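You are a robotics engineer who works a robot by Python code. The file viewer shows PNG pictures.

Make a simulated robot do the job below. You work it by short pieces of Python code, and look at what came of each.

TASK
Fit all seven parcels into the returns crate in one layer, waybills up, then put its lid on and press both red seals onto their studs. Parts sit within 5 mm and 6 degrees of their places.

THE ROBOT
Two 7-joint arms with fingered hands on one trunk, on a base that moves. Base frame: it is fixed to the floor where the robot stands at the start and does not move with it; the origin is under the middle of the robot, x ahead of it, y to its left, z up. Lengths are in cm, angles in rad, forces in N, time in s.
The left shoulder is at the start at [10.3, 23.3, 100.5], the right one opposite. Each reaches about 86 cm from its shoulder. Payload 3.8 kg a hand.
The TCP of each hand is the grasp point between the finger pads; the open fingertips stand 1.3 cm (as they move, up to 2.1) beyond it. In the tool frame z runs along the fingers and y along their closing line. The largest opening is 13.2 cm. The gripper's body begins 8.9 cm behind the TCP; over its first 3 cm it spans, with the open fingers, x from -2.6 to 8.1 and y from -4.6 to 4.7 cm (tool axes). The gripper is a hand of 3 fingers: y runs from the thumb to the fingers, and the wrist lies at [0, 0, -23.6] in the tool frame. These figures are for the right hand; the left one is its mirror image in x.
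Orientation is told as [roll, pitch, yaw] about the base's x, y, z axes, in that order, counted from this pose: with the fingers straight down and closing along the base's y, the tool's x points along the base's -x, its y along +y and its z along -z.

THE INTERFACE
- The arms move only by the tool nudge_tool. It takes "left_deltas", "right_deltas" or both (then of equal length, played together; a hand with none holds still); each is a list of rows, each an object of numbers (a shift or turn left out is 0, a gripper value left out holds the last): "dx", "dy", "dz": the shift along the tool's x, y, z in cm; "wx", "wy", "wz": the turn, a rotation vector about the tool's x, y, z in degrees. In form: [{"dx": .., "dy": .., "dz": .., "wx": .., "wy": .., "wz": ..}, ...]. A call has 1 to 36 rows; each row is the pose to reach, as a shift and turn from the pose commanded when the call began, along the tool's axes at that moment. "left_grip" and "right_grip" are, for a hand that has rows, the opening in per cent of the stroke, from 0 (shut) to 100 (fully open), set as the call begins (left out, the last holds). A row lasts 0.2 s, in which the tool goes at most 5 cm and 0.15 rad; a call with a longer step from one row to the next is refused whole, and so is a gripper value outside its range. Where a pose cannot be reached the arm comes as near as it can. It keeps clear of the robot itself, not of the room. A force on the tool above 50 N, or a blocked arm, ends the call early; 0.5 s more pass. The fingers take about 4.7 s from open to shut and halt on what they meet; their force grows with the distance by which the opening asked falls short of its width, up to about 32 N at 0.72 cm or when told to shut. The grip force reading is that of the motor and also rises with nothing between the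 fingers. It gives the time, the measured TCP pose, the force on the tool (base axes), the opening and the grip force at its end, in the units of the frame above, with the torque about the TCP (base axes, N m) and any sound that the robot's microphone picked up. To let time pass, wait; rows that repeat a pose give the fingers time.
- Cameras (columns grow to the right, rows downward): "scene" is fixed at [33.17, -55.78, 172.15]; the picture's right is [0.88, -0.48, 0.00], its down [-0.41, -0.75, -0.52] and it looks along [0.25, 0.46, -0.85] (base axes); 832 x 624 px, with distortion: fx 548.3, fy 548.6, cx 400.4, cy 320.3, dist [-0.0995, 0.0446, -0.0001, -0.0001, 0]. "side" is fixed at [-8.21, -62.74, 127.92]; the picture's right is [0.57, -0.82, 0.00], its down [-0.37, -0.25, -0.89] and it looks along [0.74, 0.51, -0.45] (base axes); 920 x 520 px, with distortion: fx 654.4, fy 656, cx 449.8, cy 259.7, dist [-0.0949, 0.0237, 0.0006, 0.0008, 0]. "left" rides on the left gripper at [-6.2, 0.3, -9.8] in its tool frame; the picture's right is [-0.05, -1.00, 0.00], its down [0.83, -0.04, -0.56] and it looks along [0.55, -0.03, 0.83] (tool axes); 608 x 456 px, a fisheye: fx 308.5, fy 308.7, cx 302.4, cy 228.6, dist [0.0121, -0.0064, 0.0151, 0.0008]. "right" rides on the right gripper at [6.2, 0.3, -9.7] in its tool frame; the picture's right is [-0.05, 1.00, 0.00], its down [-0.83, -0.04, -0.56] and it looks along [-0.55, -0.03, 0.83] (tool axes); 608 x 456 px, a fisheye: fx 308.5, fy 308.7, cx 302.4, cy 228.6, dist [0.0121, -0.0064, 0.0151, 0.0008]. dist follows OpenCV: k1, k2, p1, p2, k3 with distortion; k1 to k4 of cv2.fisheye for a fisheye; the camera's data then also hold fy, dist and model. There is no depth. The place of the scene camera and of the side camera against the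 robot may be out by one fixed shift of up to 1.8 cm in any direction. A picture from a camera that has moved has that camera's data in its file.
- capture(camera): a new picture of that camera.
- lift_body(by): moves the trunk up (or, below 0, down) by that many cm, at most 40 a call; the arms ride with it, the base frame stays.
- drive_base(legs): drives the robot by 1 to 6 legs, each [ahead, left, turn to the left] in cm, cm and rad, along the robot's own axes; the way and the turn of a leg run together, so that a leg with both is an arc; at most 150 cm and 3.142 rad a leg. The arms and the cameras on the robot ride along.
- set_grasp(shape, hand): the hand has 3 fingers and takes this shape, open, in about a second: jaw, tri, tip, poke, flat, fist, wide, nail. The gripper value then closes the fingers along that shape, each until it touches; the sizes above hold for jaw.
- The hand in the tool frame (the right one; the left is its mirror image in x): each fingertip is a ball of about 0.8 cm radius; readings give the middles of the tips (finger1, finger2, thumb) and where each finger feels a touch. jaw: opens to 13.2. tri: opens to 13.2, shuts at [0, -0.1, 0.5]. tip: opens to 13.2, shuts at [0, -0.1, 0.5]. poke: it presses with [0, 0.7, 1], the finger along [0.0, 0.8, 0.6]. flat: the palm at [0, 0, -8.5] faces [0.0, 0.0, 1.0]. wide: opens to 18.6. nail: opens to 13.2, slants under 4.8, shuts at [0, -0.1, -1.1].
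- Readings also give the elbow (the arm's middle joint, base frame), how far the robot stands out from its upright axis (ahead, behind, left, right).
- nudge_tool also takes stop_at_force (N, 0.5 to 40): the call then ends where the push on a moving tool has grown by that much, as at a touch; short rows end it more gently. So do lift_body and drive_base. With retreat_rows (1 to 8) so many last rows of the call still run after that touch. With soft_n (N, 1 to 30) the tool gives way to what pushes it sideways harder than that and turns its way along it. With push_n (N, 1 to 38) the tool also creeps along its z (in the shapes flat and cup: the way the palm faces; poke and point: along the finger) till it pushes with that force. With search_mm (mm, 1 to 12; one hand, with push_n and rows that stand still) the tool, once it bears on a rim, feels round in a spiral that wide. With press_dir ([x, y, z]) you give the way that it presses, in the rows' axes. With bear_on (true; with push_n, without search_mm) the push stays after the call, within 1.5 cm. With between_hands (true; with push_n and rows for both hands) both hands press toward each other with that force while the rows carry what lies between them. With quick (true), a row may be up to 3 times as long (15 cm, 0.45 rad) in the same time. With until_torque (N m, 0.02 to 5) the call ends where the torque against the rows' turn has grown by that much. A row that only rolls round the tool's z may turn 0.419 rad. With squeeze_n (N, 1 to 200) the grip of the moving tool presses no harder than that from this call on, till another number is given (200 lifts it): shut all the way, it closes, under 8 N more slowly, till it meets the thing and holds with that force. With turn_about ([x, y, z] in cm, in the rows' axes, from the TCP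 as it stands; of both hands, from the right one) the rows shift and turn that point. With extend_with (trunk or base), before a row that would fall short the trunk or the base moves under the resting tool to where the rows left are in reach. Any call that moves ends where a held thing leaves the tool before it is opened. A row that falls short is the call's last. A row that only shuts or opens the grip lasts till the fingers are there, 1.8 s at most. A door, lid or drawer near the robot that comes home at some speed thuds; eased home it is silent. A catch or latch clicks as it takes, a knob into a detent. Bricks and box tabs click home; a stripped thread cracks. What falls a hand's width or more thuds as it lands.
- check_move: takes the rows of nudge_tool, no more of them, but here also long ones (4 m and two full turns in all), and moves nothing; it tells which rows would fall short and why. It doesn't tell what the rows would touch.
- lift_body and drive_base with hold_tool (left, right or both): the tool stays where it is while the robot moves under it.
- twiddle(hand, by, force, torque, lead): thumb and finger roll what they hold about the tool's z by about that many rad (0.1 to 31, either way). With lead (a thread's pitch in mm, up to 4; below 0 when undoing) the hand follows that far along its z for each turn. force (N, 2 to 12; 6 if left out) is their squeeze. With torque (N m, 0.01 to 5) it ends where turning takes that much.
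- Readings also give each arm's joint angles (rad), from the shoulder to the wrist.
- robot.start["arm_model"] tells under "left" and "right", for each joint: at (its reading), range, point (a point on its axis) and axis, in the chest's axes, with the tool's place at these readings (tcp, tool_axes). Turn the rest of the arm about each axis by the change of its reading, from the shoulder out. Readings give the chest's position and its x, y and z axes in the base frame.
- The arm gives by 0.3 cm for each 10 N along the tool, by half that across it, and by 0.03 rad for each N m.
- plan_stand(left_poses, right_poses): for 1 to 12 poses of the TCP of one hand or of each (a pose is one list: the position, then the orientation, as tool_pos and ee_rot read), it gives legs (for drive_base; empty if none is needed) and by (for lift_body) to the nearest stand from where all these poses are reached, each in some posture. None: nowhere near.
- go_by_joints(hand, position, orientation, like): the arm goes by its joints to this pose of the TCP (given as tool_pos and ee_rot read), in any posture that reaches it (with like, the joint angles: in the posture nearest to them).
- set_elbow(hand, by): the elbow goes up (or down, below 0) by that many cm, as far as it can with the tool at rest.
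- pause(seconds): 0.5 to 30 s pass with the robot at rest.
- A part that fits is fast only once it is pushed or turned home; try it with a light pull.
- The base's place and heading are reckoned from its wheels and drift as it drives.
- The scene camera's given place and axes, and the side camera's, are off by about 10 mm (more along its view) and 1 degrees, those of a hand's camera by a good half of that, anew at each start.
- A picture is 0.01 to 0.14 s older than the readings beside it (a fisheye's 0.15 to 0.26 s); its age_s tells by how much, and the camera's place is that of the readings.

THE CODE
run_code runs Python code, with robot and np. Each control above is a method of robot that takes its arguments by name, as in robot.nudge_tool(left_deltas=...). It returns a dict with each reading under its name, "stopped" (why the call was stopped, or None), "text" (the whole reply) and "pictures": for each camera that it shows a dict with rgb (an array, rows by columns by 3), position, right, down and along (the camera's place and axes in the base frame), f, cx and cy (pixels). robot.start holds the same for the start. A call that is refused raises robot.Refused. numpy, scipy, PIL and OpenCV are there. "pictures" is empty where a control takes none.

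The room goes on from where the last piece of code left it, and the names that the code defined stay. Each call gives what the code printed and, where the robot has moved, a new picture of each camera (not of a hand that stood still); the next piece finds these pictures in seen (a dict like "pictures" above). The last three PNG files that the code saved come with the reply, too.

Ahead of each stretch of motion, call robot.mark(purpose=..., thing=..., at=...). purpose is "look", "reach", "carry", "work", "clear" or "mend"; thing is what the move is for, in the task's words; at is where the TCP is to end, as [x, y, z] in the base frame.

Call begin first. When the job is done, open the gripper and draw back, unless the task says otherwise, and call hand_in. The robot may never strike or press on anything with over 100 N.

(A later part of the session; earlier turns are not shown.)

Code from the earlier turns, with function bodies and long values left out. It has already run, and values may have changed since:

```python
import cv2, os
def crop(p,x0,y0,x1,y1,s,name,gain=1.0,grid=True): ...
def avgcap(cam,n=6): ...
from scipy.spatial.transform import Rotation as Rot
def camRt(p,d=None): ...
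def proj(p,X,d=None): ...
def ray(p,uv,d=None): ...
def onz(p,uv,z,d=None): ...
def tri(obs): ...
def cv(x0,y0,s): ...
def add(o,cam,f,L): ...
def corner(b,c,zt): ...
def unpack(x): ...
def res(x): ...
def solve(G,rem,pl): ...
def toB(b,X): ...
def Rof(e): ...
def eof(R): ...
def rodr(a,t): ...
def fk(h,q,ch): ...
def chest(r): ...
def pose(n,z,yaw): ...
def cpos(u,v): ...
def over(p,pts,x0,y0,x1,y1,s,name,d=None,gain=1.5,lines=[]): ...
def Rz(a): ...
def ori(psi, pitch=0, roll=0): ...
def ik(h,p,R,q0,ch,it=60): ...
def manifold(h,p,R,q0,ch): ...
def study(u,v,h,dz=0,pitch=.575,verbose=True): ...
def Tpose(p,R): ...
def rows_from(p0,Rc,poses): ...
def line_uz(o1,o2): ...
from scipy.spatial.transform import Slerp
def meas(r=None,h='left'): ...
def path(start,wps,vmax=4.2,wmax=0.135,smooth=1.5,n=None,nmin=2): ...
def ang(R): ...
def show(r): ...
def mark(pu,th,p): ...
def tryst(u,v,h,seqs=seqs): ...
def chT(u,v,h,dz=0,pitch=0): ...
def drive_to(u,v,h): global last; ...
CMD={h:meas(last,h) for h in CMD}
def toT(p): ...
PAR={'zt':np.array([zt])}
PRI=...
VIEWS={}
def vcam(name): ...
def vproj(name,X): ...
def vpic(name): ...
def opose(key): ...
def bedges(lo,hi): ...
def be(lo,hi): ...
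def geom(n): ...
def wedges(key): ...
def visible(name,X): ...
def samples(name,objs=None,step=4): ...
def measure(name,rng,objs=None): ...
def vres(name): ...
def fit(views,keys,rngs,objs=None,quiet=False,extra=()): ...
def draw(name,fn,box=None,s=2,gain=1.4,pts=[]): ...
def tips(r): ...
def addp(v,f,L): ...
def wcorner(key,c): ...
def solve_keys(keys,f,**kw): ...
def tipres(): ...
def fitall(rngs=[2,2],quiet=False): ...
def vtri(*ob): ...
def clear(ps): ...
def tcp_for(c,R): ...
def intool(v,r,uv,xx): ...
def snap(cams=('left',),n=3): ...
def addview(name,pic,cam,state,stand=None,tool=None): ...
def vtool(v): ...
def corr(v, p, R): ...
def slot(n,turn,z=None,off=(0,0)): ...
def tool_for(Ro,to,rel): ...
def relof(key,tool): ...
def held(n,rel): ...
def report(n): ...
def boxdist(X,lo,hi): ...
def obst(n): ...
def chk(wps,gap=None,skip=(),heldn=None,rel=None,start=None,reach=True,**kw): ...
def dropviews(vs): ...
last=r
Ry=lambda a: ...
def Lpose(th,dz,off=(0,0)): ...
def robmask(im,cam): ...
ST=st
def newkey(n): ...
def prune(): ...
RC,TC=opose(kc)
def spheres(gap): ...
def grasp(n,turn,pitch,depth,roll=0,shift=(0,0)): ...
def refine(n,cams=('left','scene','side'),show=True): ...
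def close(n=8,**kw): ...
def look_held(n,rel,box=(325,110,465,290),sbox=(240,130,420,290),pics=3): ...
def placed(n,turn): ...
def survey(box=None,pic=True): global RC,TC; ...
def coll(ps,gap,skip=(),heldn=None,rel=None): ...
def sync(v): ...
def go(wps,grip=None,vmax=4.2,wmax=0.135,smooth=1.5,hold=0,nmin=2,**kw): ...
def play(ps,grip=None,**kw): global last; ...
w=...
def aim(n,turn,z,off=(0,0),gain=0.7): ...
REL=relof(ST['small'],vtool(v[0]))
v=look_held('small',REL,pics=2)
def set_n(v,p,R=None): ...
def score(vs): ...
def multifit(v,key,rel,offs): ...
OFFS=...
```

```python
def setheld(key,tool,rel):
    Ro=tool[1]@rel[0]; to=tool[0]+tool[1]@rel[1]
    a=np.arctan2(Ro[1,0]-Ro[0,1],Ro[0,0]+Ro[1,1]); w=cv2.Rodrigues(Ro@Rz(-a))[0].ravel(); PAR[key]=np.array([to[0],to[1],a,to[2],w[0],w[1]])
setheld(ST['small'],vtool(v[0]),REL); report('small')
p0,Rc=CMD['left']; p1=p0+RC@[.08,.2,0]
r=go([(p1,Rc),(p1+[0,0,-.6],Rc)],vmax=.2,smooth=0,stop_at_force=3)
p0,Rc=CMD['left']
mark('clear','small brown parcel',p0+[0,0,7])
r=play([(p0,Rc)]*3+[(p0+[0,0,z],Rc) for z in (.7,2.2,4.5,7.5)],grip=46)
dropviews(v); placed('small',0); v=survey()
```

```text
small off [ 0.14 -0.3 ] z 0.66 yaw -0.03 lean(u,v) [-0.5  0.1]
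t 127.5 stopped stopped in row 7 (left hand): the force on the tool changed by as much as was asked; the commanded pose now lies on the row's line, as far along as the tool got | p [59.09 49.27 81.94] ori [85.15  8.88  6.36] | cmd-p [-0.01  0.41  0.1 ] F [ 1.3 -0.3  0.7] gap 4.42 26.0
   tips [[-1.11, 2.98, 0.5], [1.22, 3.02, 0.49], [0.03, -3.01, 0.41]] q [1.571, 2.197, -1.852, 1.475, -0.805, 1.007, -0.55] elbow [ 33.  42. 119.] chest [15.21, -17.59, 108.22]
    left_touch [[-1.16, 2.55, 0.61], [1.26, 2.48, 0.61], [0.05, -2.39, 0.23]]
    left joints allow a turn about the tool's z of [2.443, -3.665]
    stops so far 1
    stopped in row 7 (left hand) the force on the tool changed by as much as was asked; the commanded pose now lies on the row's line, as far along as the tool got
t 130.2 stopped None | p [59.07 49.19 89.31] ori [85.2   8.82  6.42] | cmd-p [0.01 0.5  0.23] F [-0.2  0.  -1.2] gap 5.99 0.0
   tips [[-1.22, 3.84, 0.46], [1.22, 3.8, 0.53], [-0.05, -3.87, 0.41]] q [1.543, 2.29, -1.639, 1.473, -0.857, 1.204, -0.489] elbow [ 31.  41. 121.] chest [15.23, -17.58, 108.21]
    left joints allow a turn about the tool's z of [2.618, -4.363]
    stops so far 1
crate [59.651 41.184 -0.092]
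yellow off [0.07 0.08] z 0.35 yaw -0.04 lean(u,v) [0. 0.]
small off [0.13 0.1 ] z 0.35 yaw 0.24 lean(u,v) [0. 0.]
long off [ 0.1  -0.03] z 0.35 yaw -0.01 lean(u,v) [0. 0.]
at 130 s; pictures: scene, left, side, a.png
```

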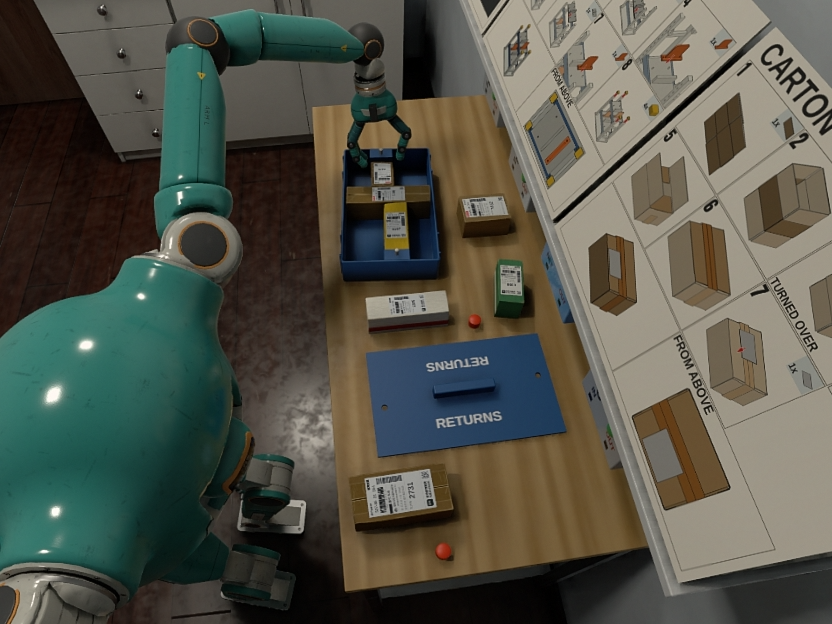

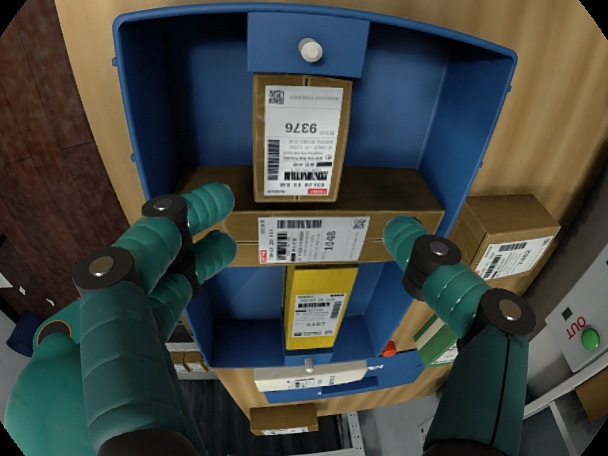

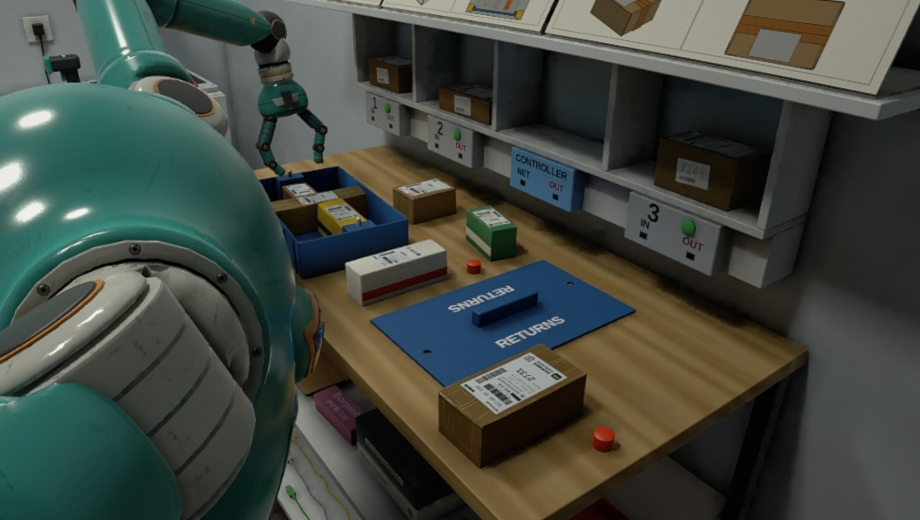

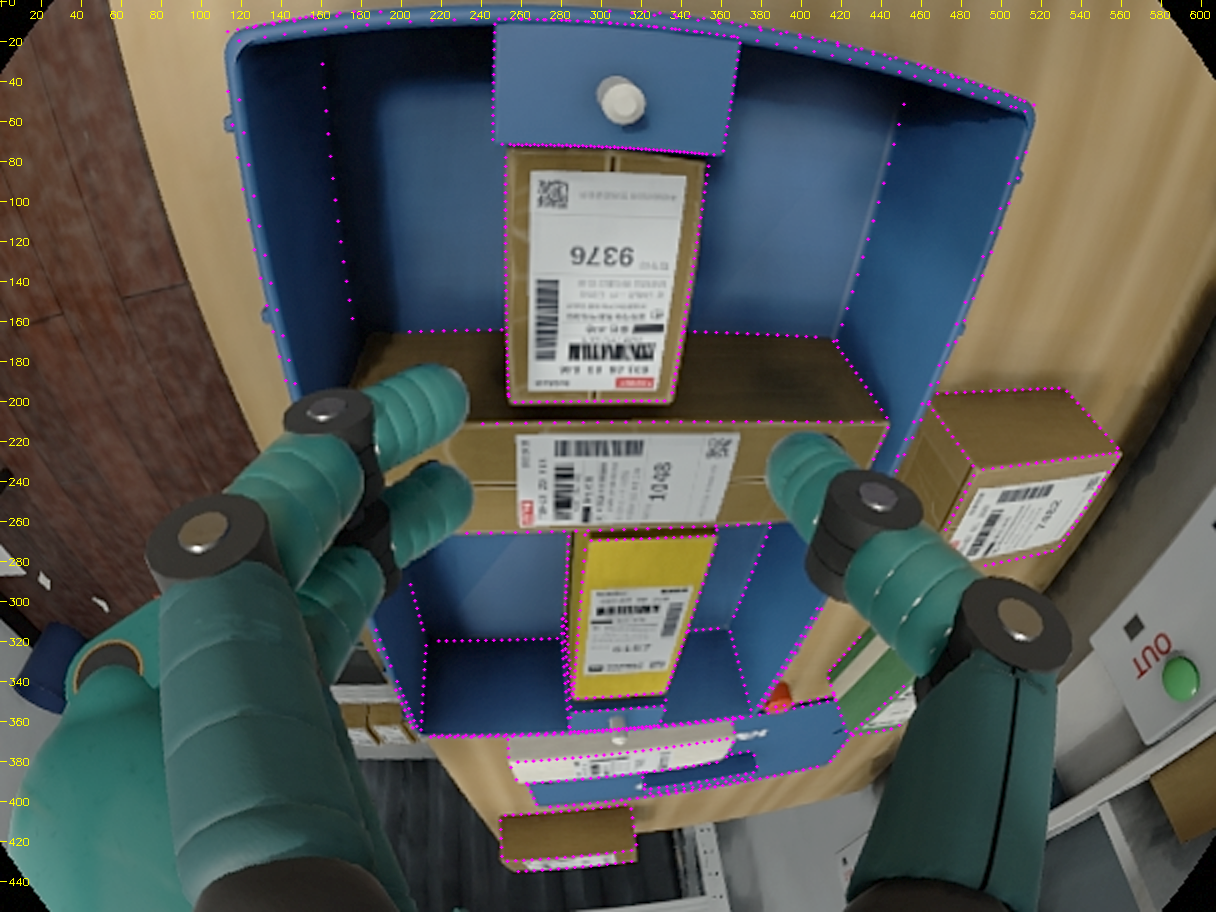

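```python
prune(); fitall([2,2],quiet=True); RC,TC=opose(ST['crate'])
for n in ('long','yellow','small'): report(n)
for k in ['zt','crate.w','crate.d','cam.left','med.0','med.d','green.0','green.d','white.0','white.d','big.0','big.d']: print(k,PAR[k])
sync(v[0]); p0,Rc=CMD['left']
pg,Rg=grasp('med',0,-28,0.9,3)
w=[([64,44,90.5],ori(55,-10,4)),(pg+[-6,0,6],ori(8,-28,3)),(pg+[-.5,0,3.6],Rg),(pg+[0,0,3],Rg)]
chk(w+[(pg,Rg)],gap=8.9,smooth=1,vmax=3,wmax=.14)
```

```text
long off [ 0.09 -0.05] z 0.36 yaw 0.01 lean(u,v) [0. 0.]
yellow off [0.07 0.08] z 0.36 yaw -0.04 lean(u,v) [0. 0.]
small off [0.15 0.07] z 0.36 yaw 0.3 lean(u,v) [0. 0.]
zt [77.949]
crate.w [ 0.271  0.364  4.973 13.143  1.31 ]
crate.d [19.107 32.174  6.491]
cam.left [-0.32  -0.34  -0.368  0.009  0.006  0.   ]
med.0 [79.843 38.183 -0.005]
med.d [9.973 7.402 5.209]
green.0 [80.774 18.613 -0.21 ]
green.d [4.779 9.998 5.614]
white.0 [60.295 15.663 -0.003]
white.d [15.172  4.818  5.307]
big.0 [ 54.678 -18.706   0.028]
big.d [15.202  7.447  5.622]
sync: cmd ori [85.067  8.931  6.256] vis [85.25   8.769  6.552]
16 {'hand-crate': (2.3, 40), 'hand-med': (0.65, 59), 'hand-shelf': (2.7, 59), 'hand-table': (2.54, 59)} every row is in reach
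at 130 s; pictures: scene, side
```

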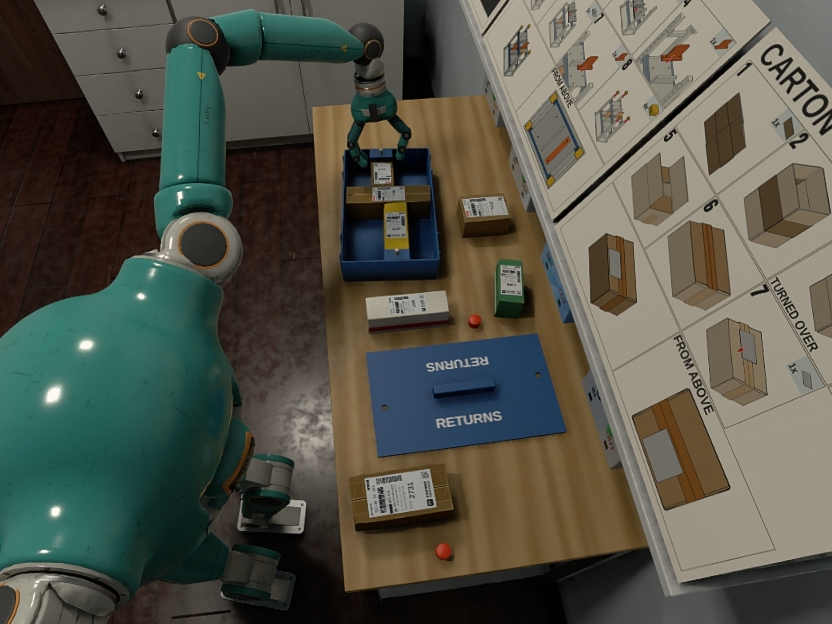

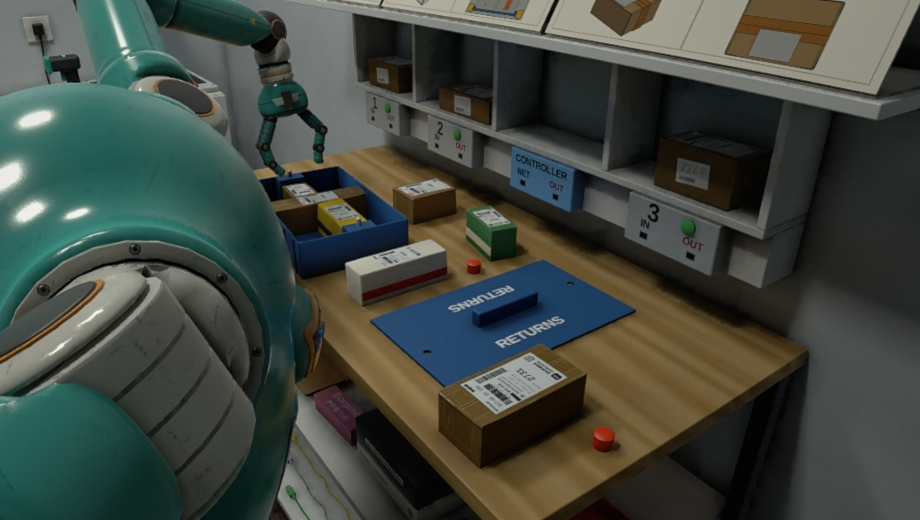

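```python
pg,Rg=grasp('med',0,-26,1.0,3)
w=[([64,44,90.5],ori(55,-10,4)),(pg+[-6,0,6],ori(8,-26,3)),(pg+[-.8,0,3.6],Rg),(pg+[-.2,0,3],Rg)]
mark('reach','medium brown parcel',pg)
r=go(w,grip=68,smooth=1,vmax=3,wmax=.14)
v=refine('med'); sync(v[0])
```

```text
t 133.6 stopped None | p [79.41 38.38 85.59] ori [ -0.11 -25.84   3.15] | cmd-p [ 0.02 -0.12 -0.  ] F [-0.1 -0.7 -0.5] gap 8.57 0.1
   tips [[-1.17, 5.32, 0.62], [1.18, 5.34, 0.5], [0.02, -5.48, 0.4]] q [1.524, 1.948, -1.461, 1.546, -1.232, 0.752, -1.457] elbow [ 41.  41. 117.] chest [15.04, -17.64, 108.0]
    left joints allow a turn about the tool's z of [1.396, -4.363]
    stops so far 1
{'l35': (447, 0.33), 'scene35': (958, 0.22), 'side35': (874, 0.2)}
med.0 [79.879 38.237 -0.006] +- [0.018 0.03  0.004]
vis-cmd [ 0.016  0.145 -0.032] [ -0.159 -25.759   3.125]
sync: cmd ori [ -0.137 -25.939   2.979] vis [ -0.159 -25.759   3.125]
at 134 s; pictures: scene, left, side, a.png
```

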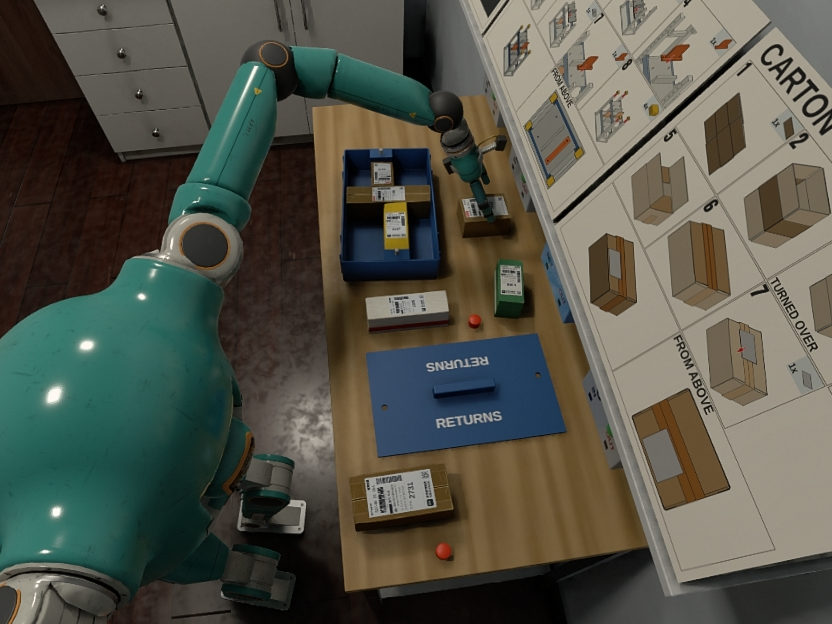

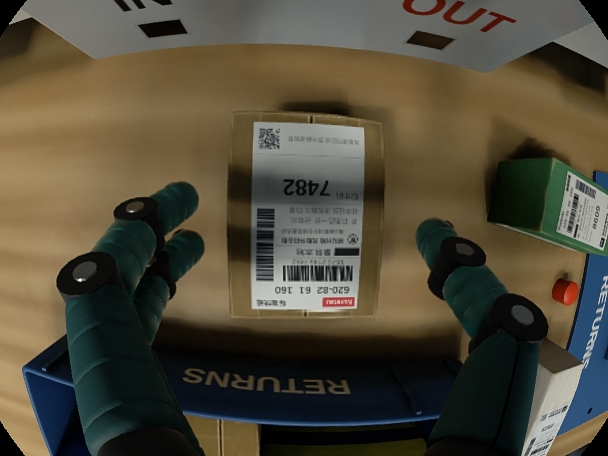

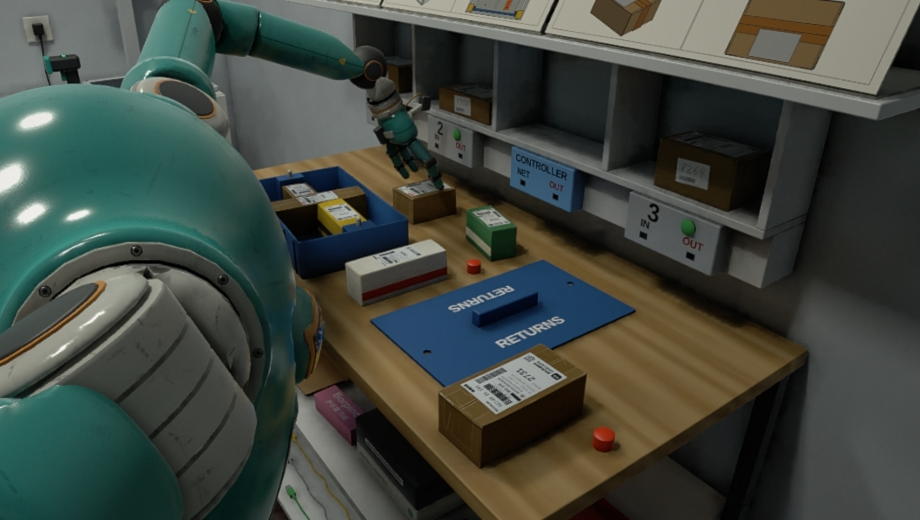

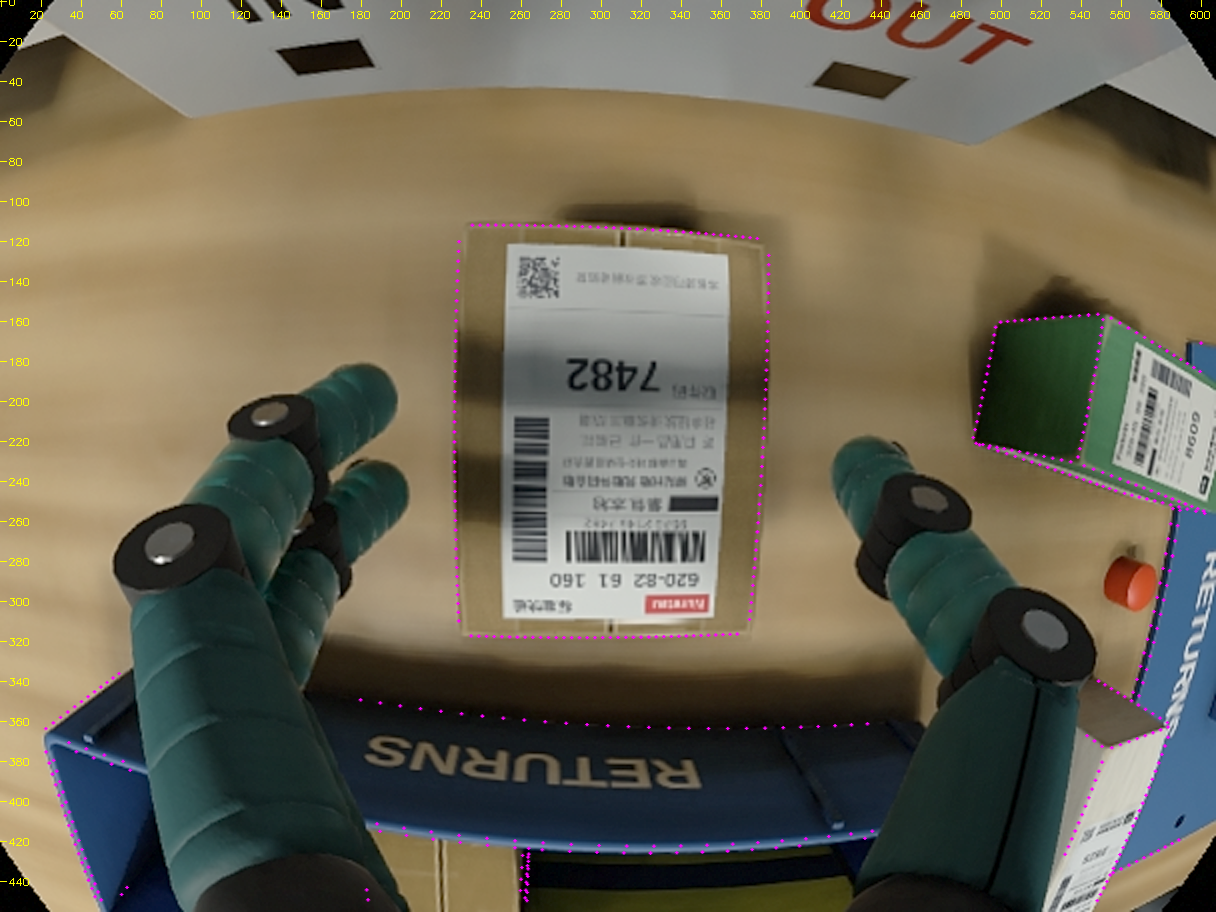

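```python
def gripinfo(n,v):
    Ro,to=opose(ST[n]); pv,Rv=vtool(v)
    print('tips in parcel (x,y,depth)',((np.array(last['left_fingertips'])@Rv.T+pv-to)@Ro-[0,0,PAR[n+'.d'][2]]).round(2).tolist())
pg,Rg=grasp('med',0,-26,1.0,3)
r=go([(pg,Rg)],vmax=1.2)
r=close()
dropviews(v[1:]); k=newkey('med'); v=refine('med'); REL=relof(k,vtool(v[0])); gripinfo('med',v[0]); sync(v[0])
p0,Rc=CMD['left']; ph,Rh=tool_for(*slot('med',90,7.5),REL); sl=Slerp([0,1],Rot.from_matrix([Rc,Rh]))
w=[(p0+[0,0,2],Rc),(p0+[-1.5,0.5,9],Rc),(p0+[-5,4,10],sl(.25).as_matrix()),(ph+[0,0,2.4],sl(.97).as_matrix()),(ph,Rh)]
chk(w+[tool_for(*slot('med',90,3.2),REL)],heldn='med',rel=REL,vmax=2,wmax=.11,smooth=1)
```

```text
t 135.1 stopped None | p [79.59 38.27 82.64] ori [ -0.62 -25.84   3.09] | cmd-p [ 0.08  0.05 -0.05] F [-0.5  0.5 -0.1] gap 8.57 0.1
   tips [[-1.17, 5.32, 0.62], [1.18, 5.34, 0.5], [0.02, -5.48, 0.4]] q [1.478, 1.908, -1.487, 1.531, -1.227, 0.677, -1.47] elbow [ 42.  40. 116.] chest [15.02, -17.64, 108.0]
    left joints allow a turn about the tool's z of [1.396, -4.363]
    stops so far 1
t 136.5 stopped None | p [79.58 38.22 82.63] ori [ -0.62 -25.9    3.09] | cmd-p [ 0.09  0.09 -0.04] F [-0.5 -0.4  0.7] gap 6.87 25.5
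   tips [[-1.19, 4.22, 0.51], [1.23, 4.18, 0.52], [0.0, -4.41, 0.43]] q [1.478, 1.908, -1.487, 1.532, -1.229, 0.675, -1.466] elbow [ 42.  40. 116.] chest [15.03, -17.64, 108.0]
    left_mean force [-0.32, 0.12, 0.01]
    left_touch [[-1.24, 3.66, 0.5], [1.13, 3.72, 0.51], [0.04, -3.86, 0.38]]
    right_mean force [-0.12, -0.04, -0.24]
    left joints allow a turn about the tool's z of [1.396, -4.363]
    stops so far 1
{'l36': (331, 0.38), 'scene36': (963, 0.22), 'side36': (872, 0.21)}
med.k24 [79.885 37.99  -0.001] +- [0.02  0.03  0.003]
vis-cmd [ 0.161 -0.021  0.038] [ -0.726 -25.91    3.383]
tips in parcel (x,y,depth) [[1.4, 4.47, -0.7], [-0.78, 4.45, -1.76], [-0.03, -4.13, -0.69]]
sync: cmd ori [ -0.415 -26.024   3.063] vis [ -0.726 -25.91    3.383]
23 {'hand-table': (2.79, 0), 'hand-shelf': (2.04, 0), 'held-table': (0.21, 0), 'held-shelf': (2.11, 6), 'held-crate': (0.32, 54), 'held-small': (0.23, 59), 'held-long': (0.45, 59), 'hand-crate': (0.22, 59), 'hand-small': (0.33, 59)} every row is in reach
at 137 s; pictures: scene, left, side, a.png
```

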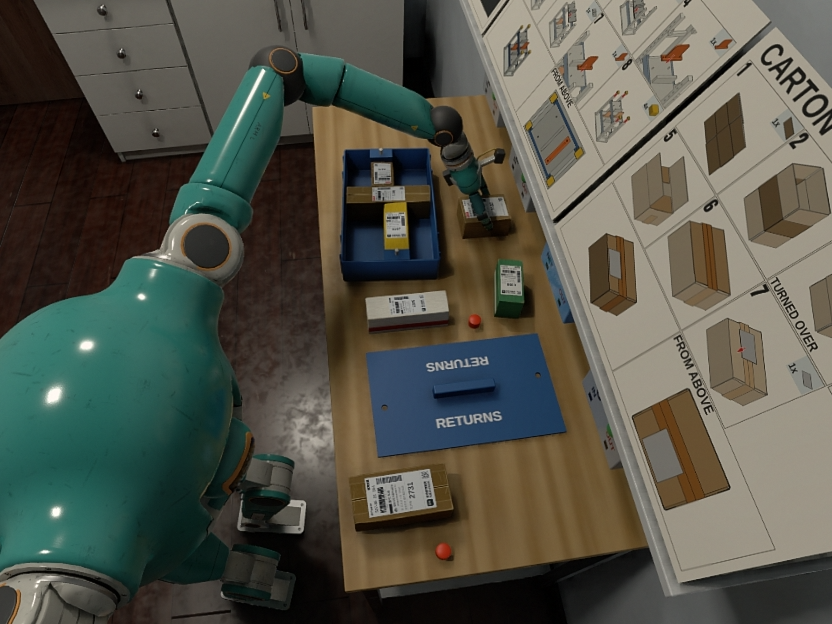

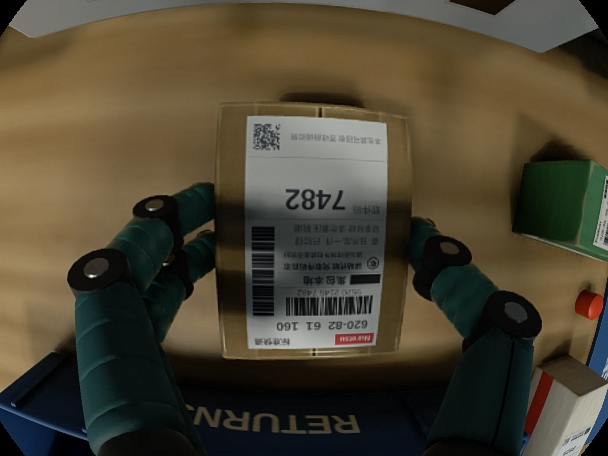

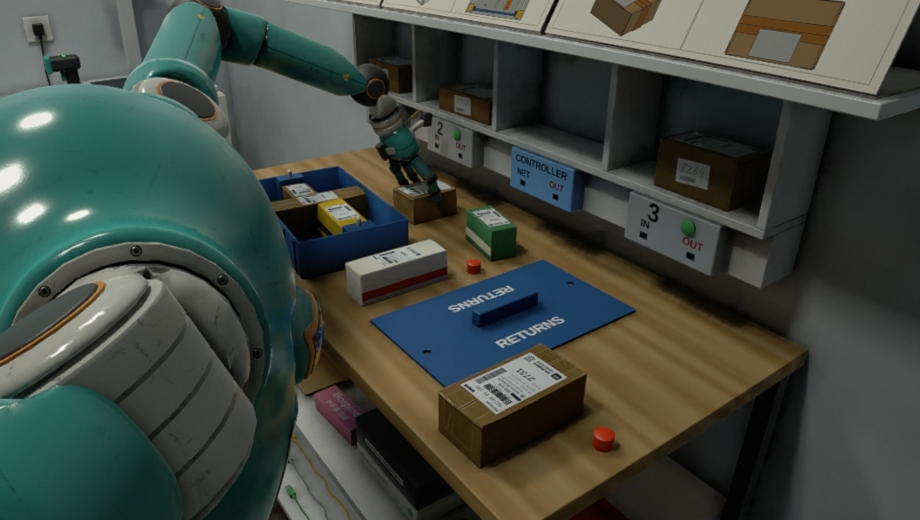

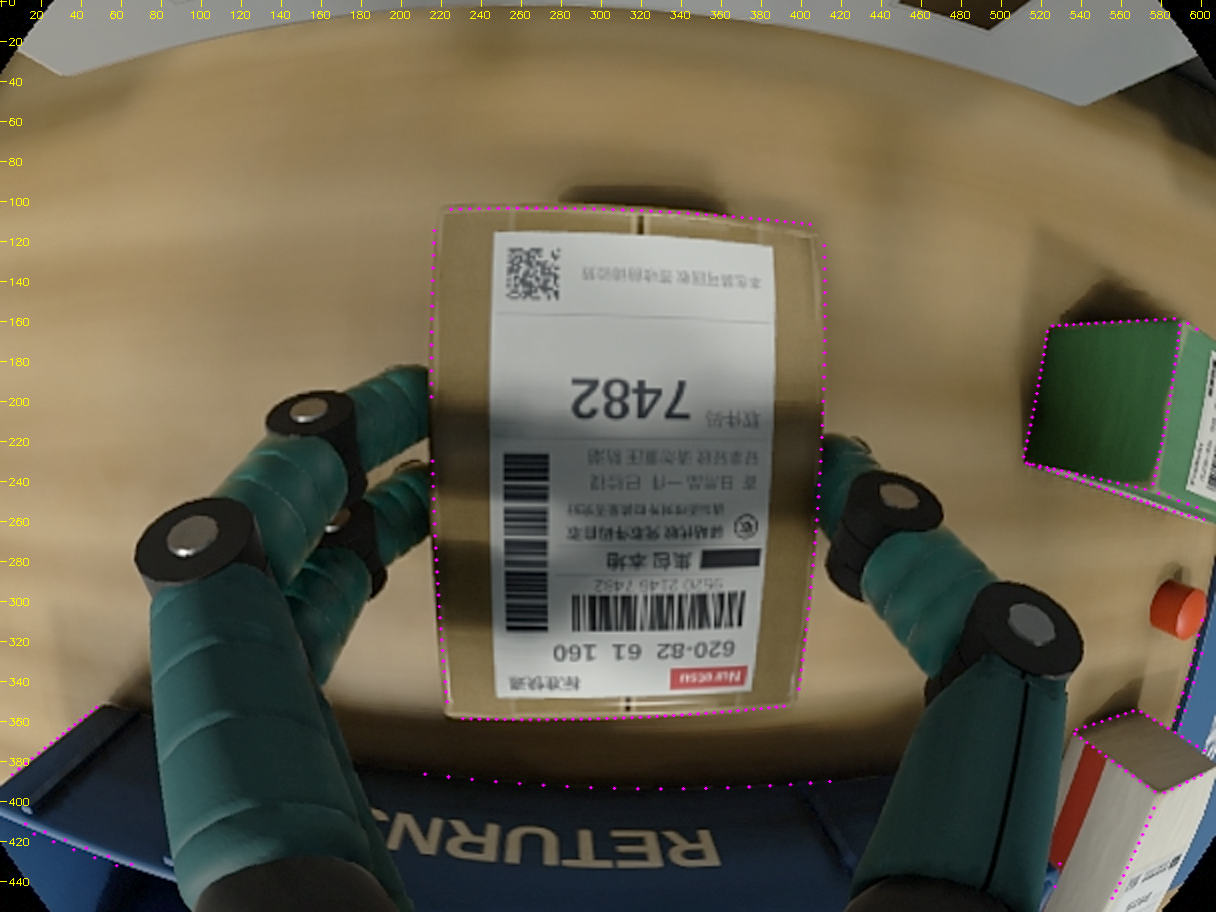

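```python
def look_held(n,rel,box=(325,110,465,290),sbox=(240,130,420,290),pics=3):
    key=held(n,rel); v=snap(('left','scene','side'))
    PRI[key]=(PRI[key][0],[.4,.4,.03,.2,.015,.015])
    multifit(v,key,rel,[np.array(o) for o in ((0,0,0),(.2,.25,0),(-.2,.25,0),(.2,-.25,0),(-.2,-.25,0),(0,.4,.15),(0,0,-.2))]); report(n)
    r2=relof(key,vtool(v[0])); print('in-hand change',r2[1]-rel[1],np.degrees(cv2.Rodrigues(r2[0]@rel[0].T)[0].ravel()),'vis-meas',vtool(v[0])[0]-meas()[0])
    draw(v[0],'a.png')
    if pics>1: draw(v[1],'b.png',box,6)
    if pics>2: draw(v[2],'c.png',sbox,6)
    return v
mark('carry','medium brown parcel',tool_for(*slot('med',90,3.2),REL)[0])
dropviews(v[1:])
r=go(w,vmax=2,wmax=.11,smooth=1)
v=look_held('med',REL,pics=2)
```

```text
t 141.2 stopped None | p [65.15 51.   90.02] ori [ 84.   -25.9    3.09] | cmd-p [0.33 0.07 0.1 ] F [-0.5 -0.6 -2.3] gap 6.79 26.3
   tips [[-1.19, 4.22, 0.51], [1.23, 4.18, 0.52], [0.0, -4.41, 0.43]] q [1.461, 2.178, -1.396, 1.74, -1.663, 1.199, 0.155] elbow [ 34.  41. 120.] chest [15.17, -17.61, 108.21]
    left_touch [[-1.19, 3.68, 0.56], [1.01, 3.76, 0.53], [0.03, -3.85, 0.42]]
    left joints allow a turn about the tool's z of [3.142, -2.793]
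    stops so far 1
[(1692, [0.02, 0.01, 0.06]), (1692, [0.02, 0.01, 0.06]), (1692, [0.02, 0.01, 0.06]), (1645, [0.01, -0.28, 0.13]), (1645, [0.01, -0.28, 0.13])]
med off [-0.32 -0.08] z 7.45 yaw -0.81 lean(u,v) [-0.1  0.2]
in-hand change [ 0.081  0.031 -0.263] [0.596 0.332 0.526] vis-meas [ 0.081  0.183 -0.142]
at 141 s; pictures: scene, left, side, a.png, b.png
```

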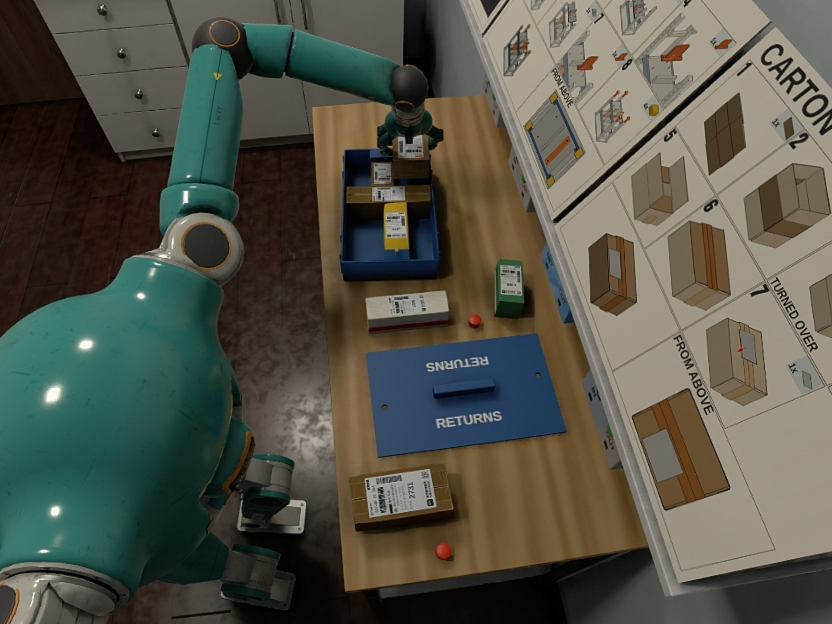

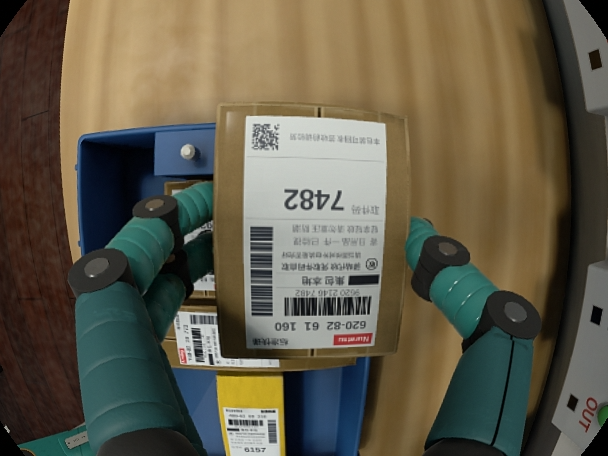

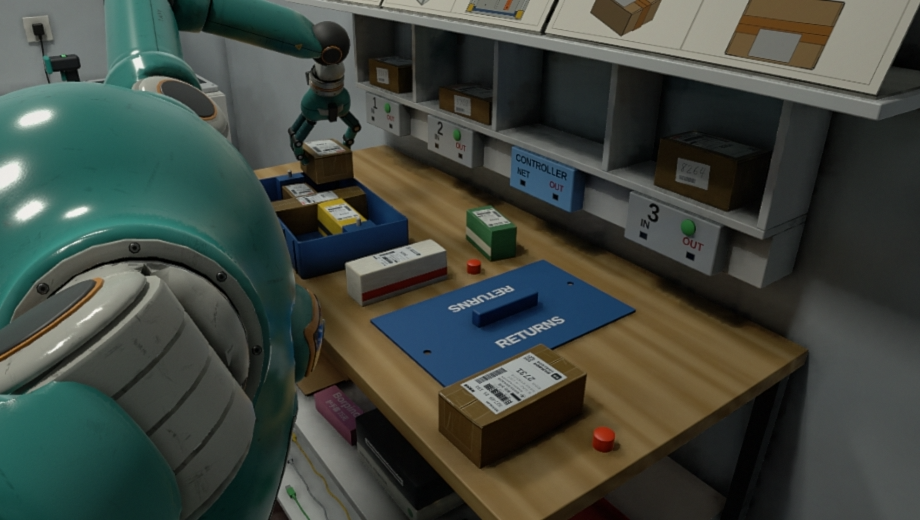

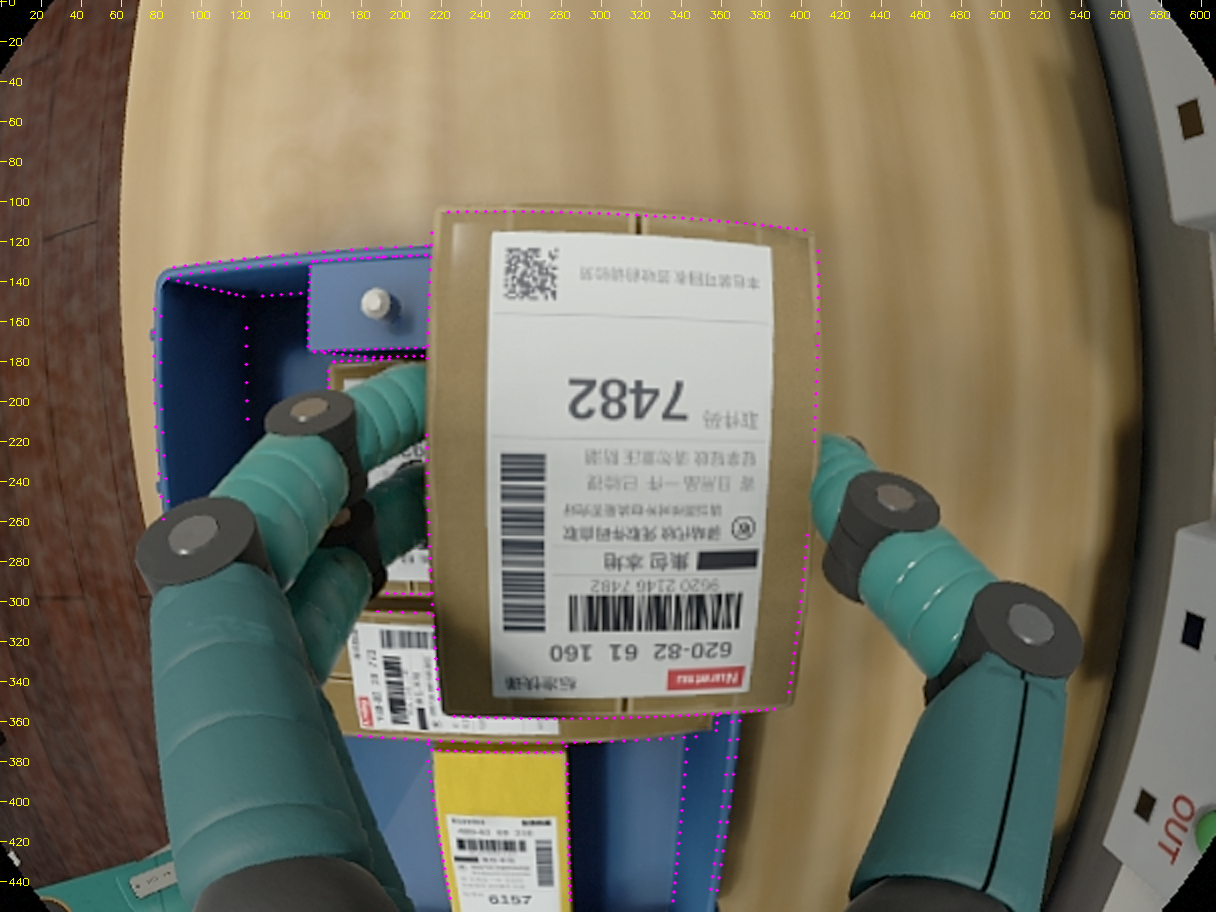

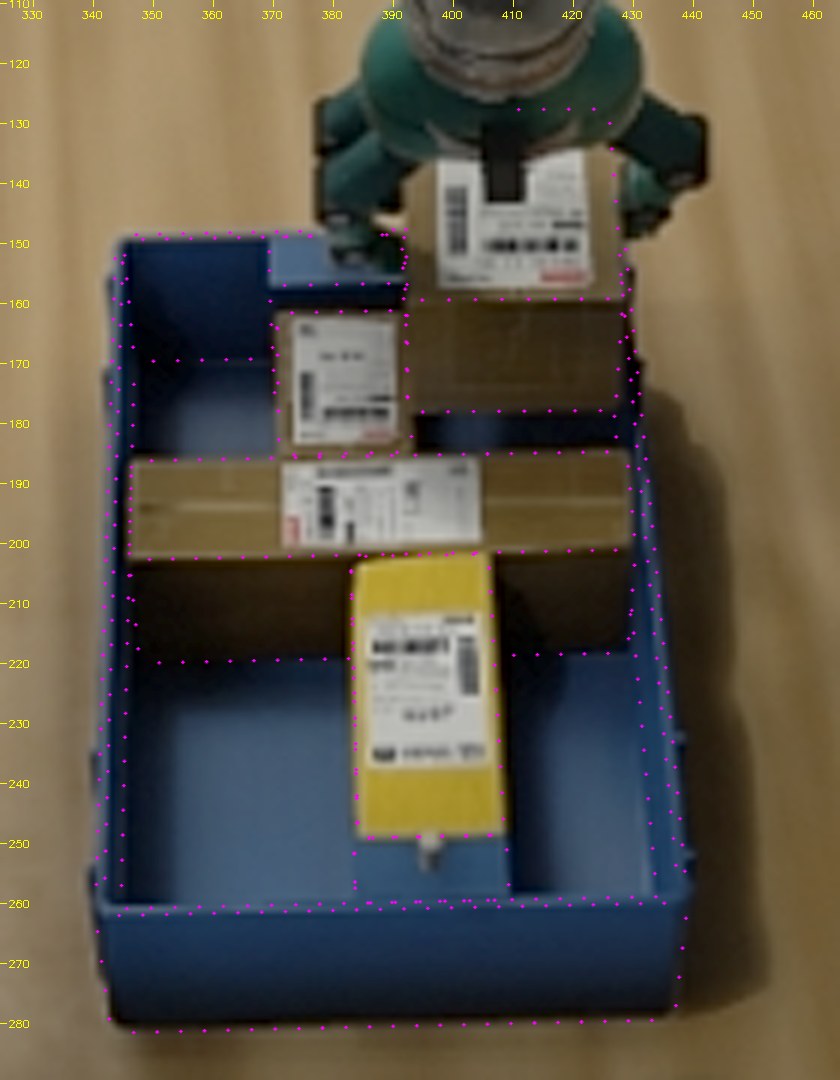

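```python
sync(v[0]); REL=relof(ST['med'],vtool(v[0]))
o=(.04,-.02)
r=go([aim('med',90,7.1,o,1),aim('med',90,3.3,o,1)],vmax=.45,smooth=0,stop_at_force=3.5)
dropviews(v[1:]); v=look_held('med',REL,pics=2); print(coll([vtool(v[0])],7.6,skip=['med']))
```

```text
sync: cmd ori [ 84.362 -25.764   3.642] vis [ 84.03  -26.004   3.143]
t 144.1 stopped None | p [65.51 51.1  85.91] ori [ 84.52 -25.9    3.09] | cmd-p [ 0.08  0.09 -0.18] F [ 0.1  0.8 -1.9] gap 6.79 25.8
   tips [[-1.19, 4.22, 0.51], [1.23, 4.18, 0.52], [0.0, -4.41, 0.43]] q [1.403, 2.122, -1.449, 1.731, -1.7, 1.101, 0.227] elbow [ 36.  41. 120.] chest [15.16, -17.61, 108.21]
    left_touch [[-1.19, 3.65, 0.5], [1.11, 3.69, 0.53], [-0.01, -3.86, 0.41]]
    left joints allow a turn about the tool's z of [3.142, -2.793]
    stops so far 1
[(1703, [0.06, 0.17, -0.05]), (1702, [0.06, 0.16, -0.05]), (1702, [0.06, 0.16, -0.05]), (1702, [0.06, 0.16, -0.05]), (1702, [0.06, 0.16, -0.05])]
med off [0.01 0.02] z 3.43 yaw -0.21 lean(u,v) [-0.  1.]
in-hand change [0.005 0.128 0.071] [-0.049  0.726 -0.025] vis-meas [0.174 0.121 0.022]
{'hand-crate': (0.35, 0), 'hand-small': (0.43, 0)}
at 144 s; pictures: scene, left, side, a.png, b.png
```

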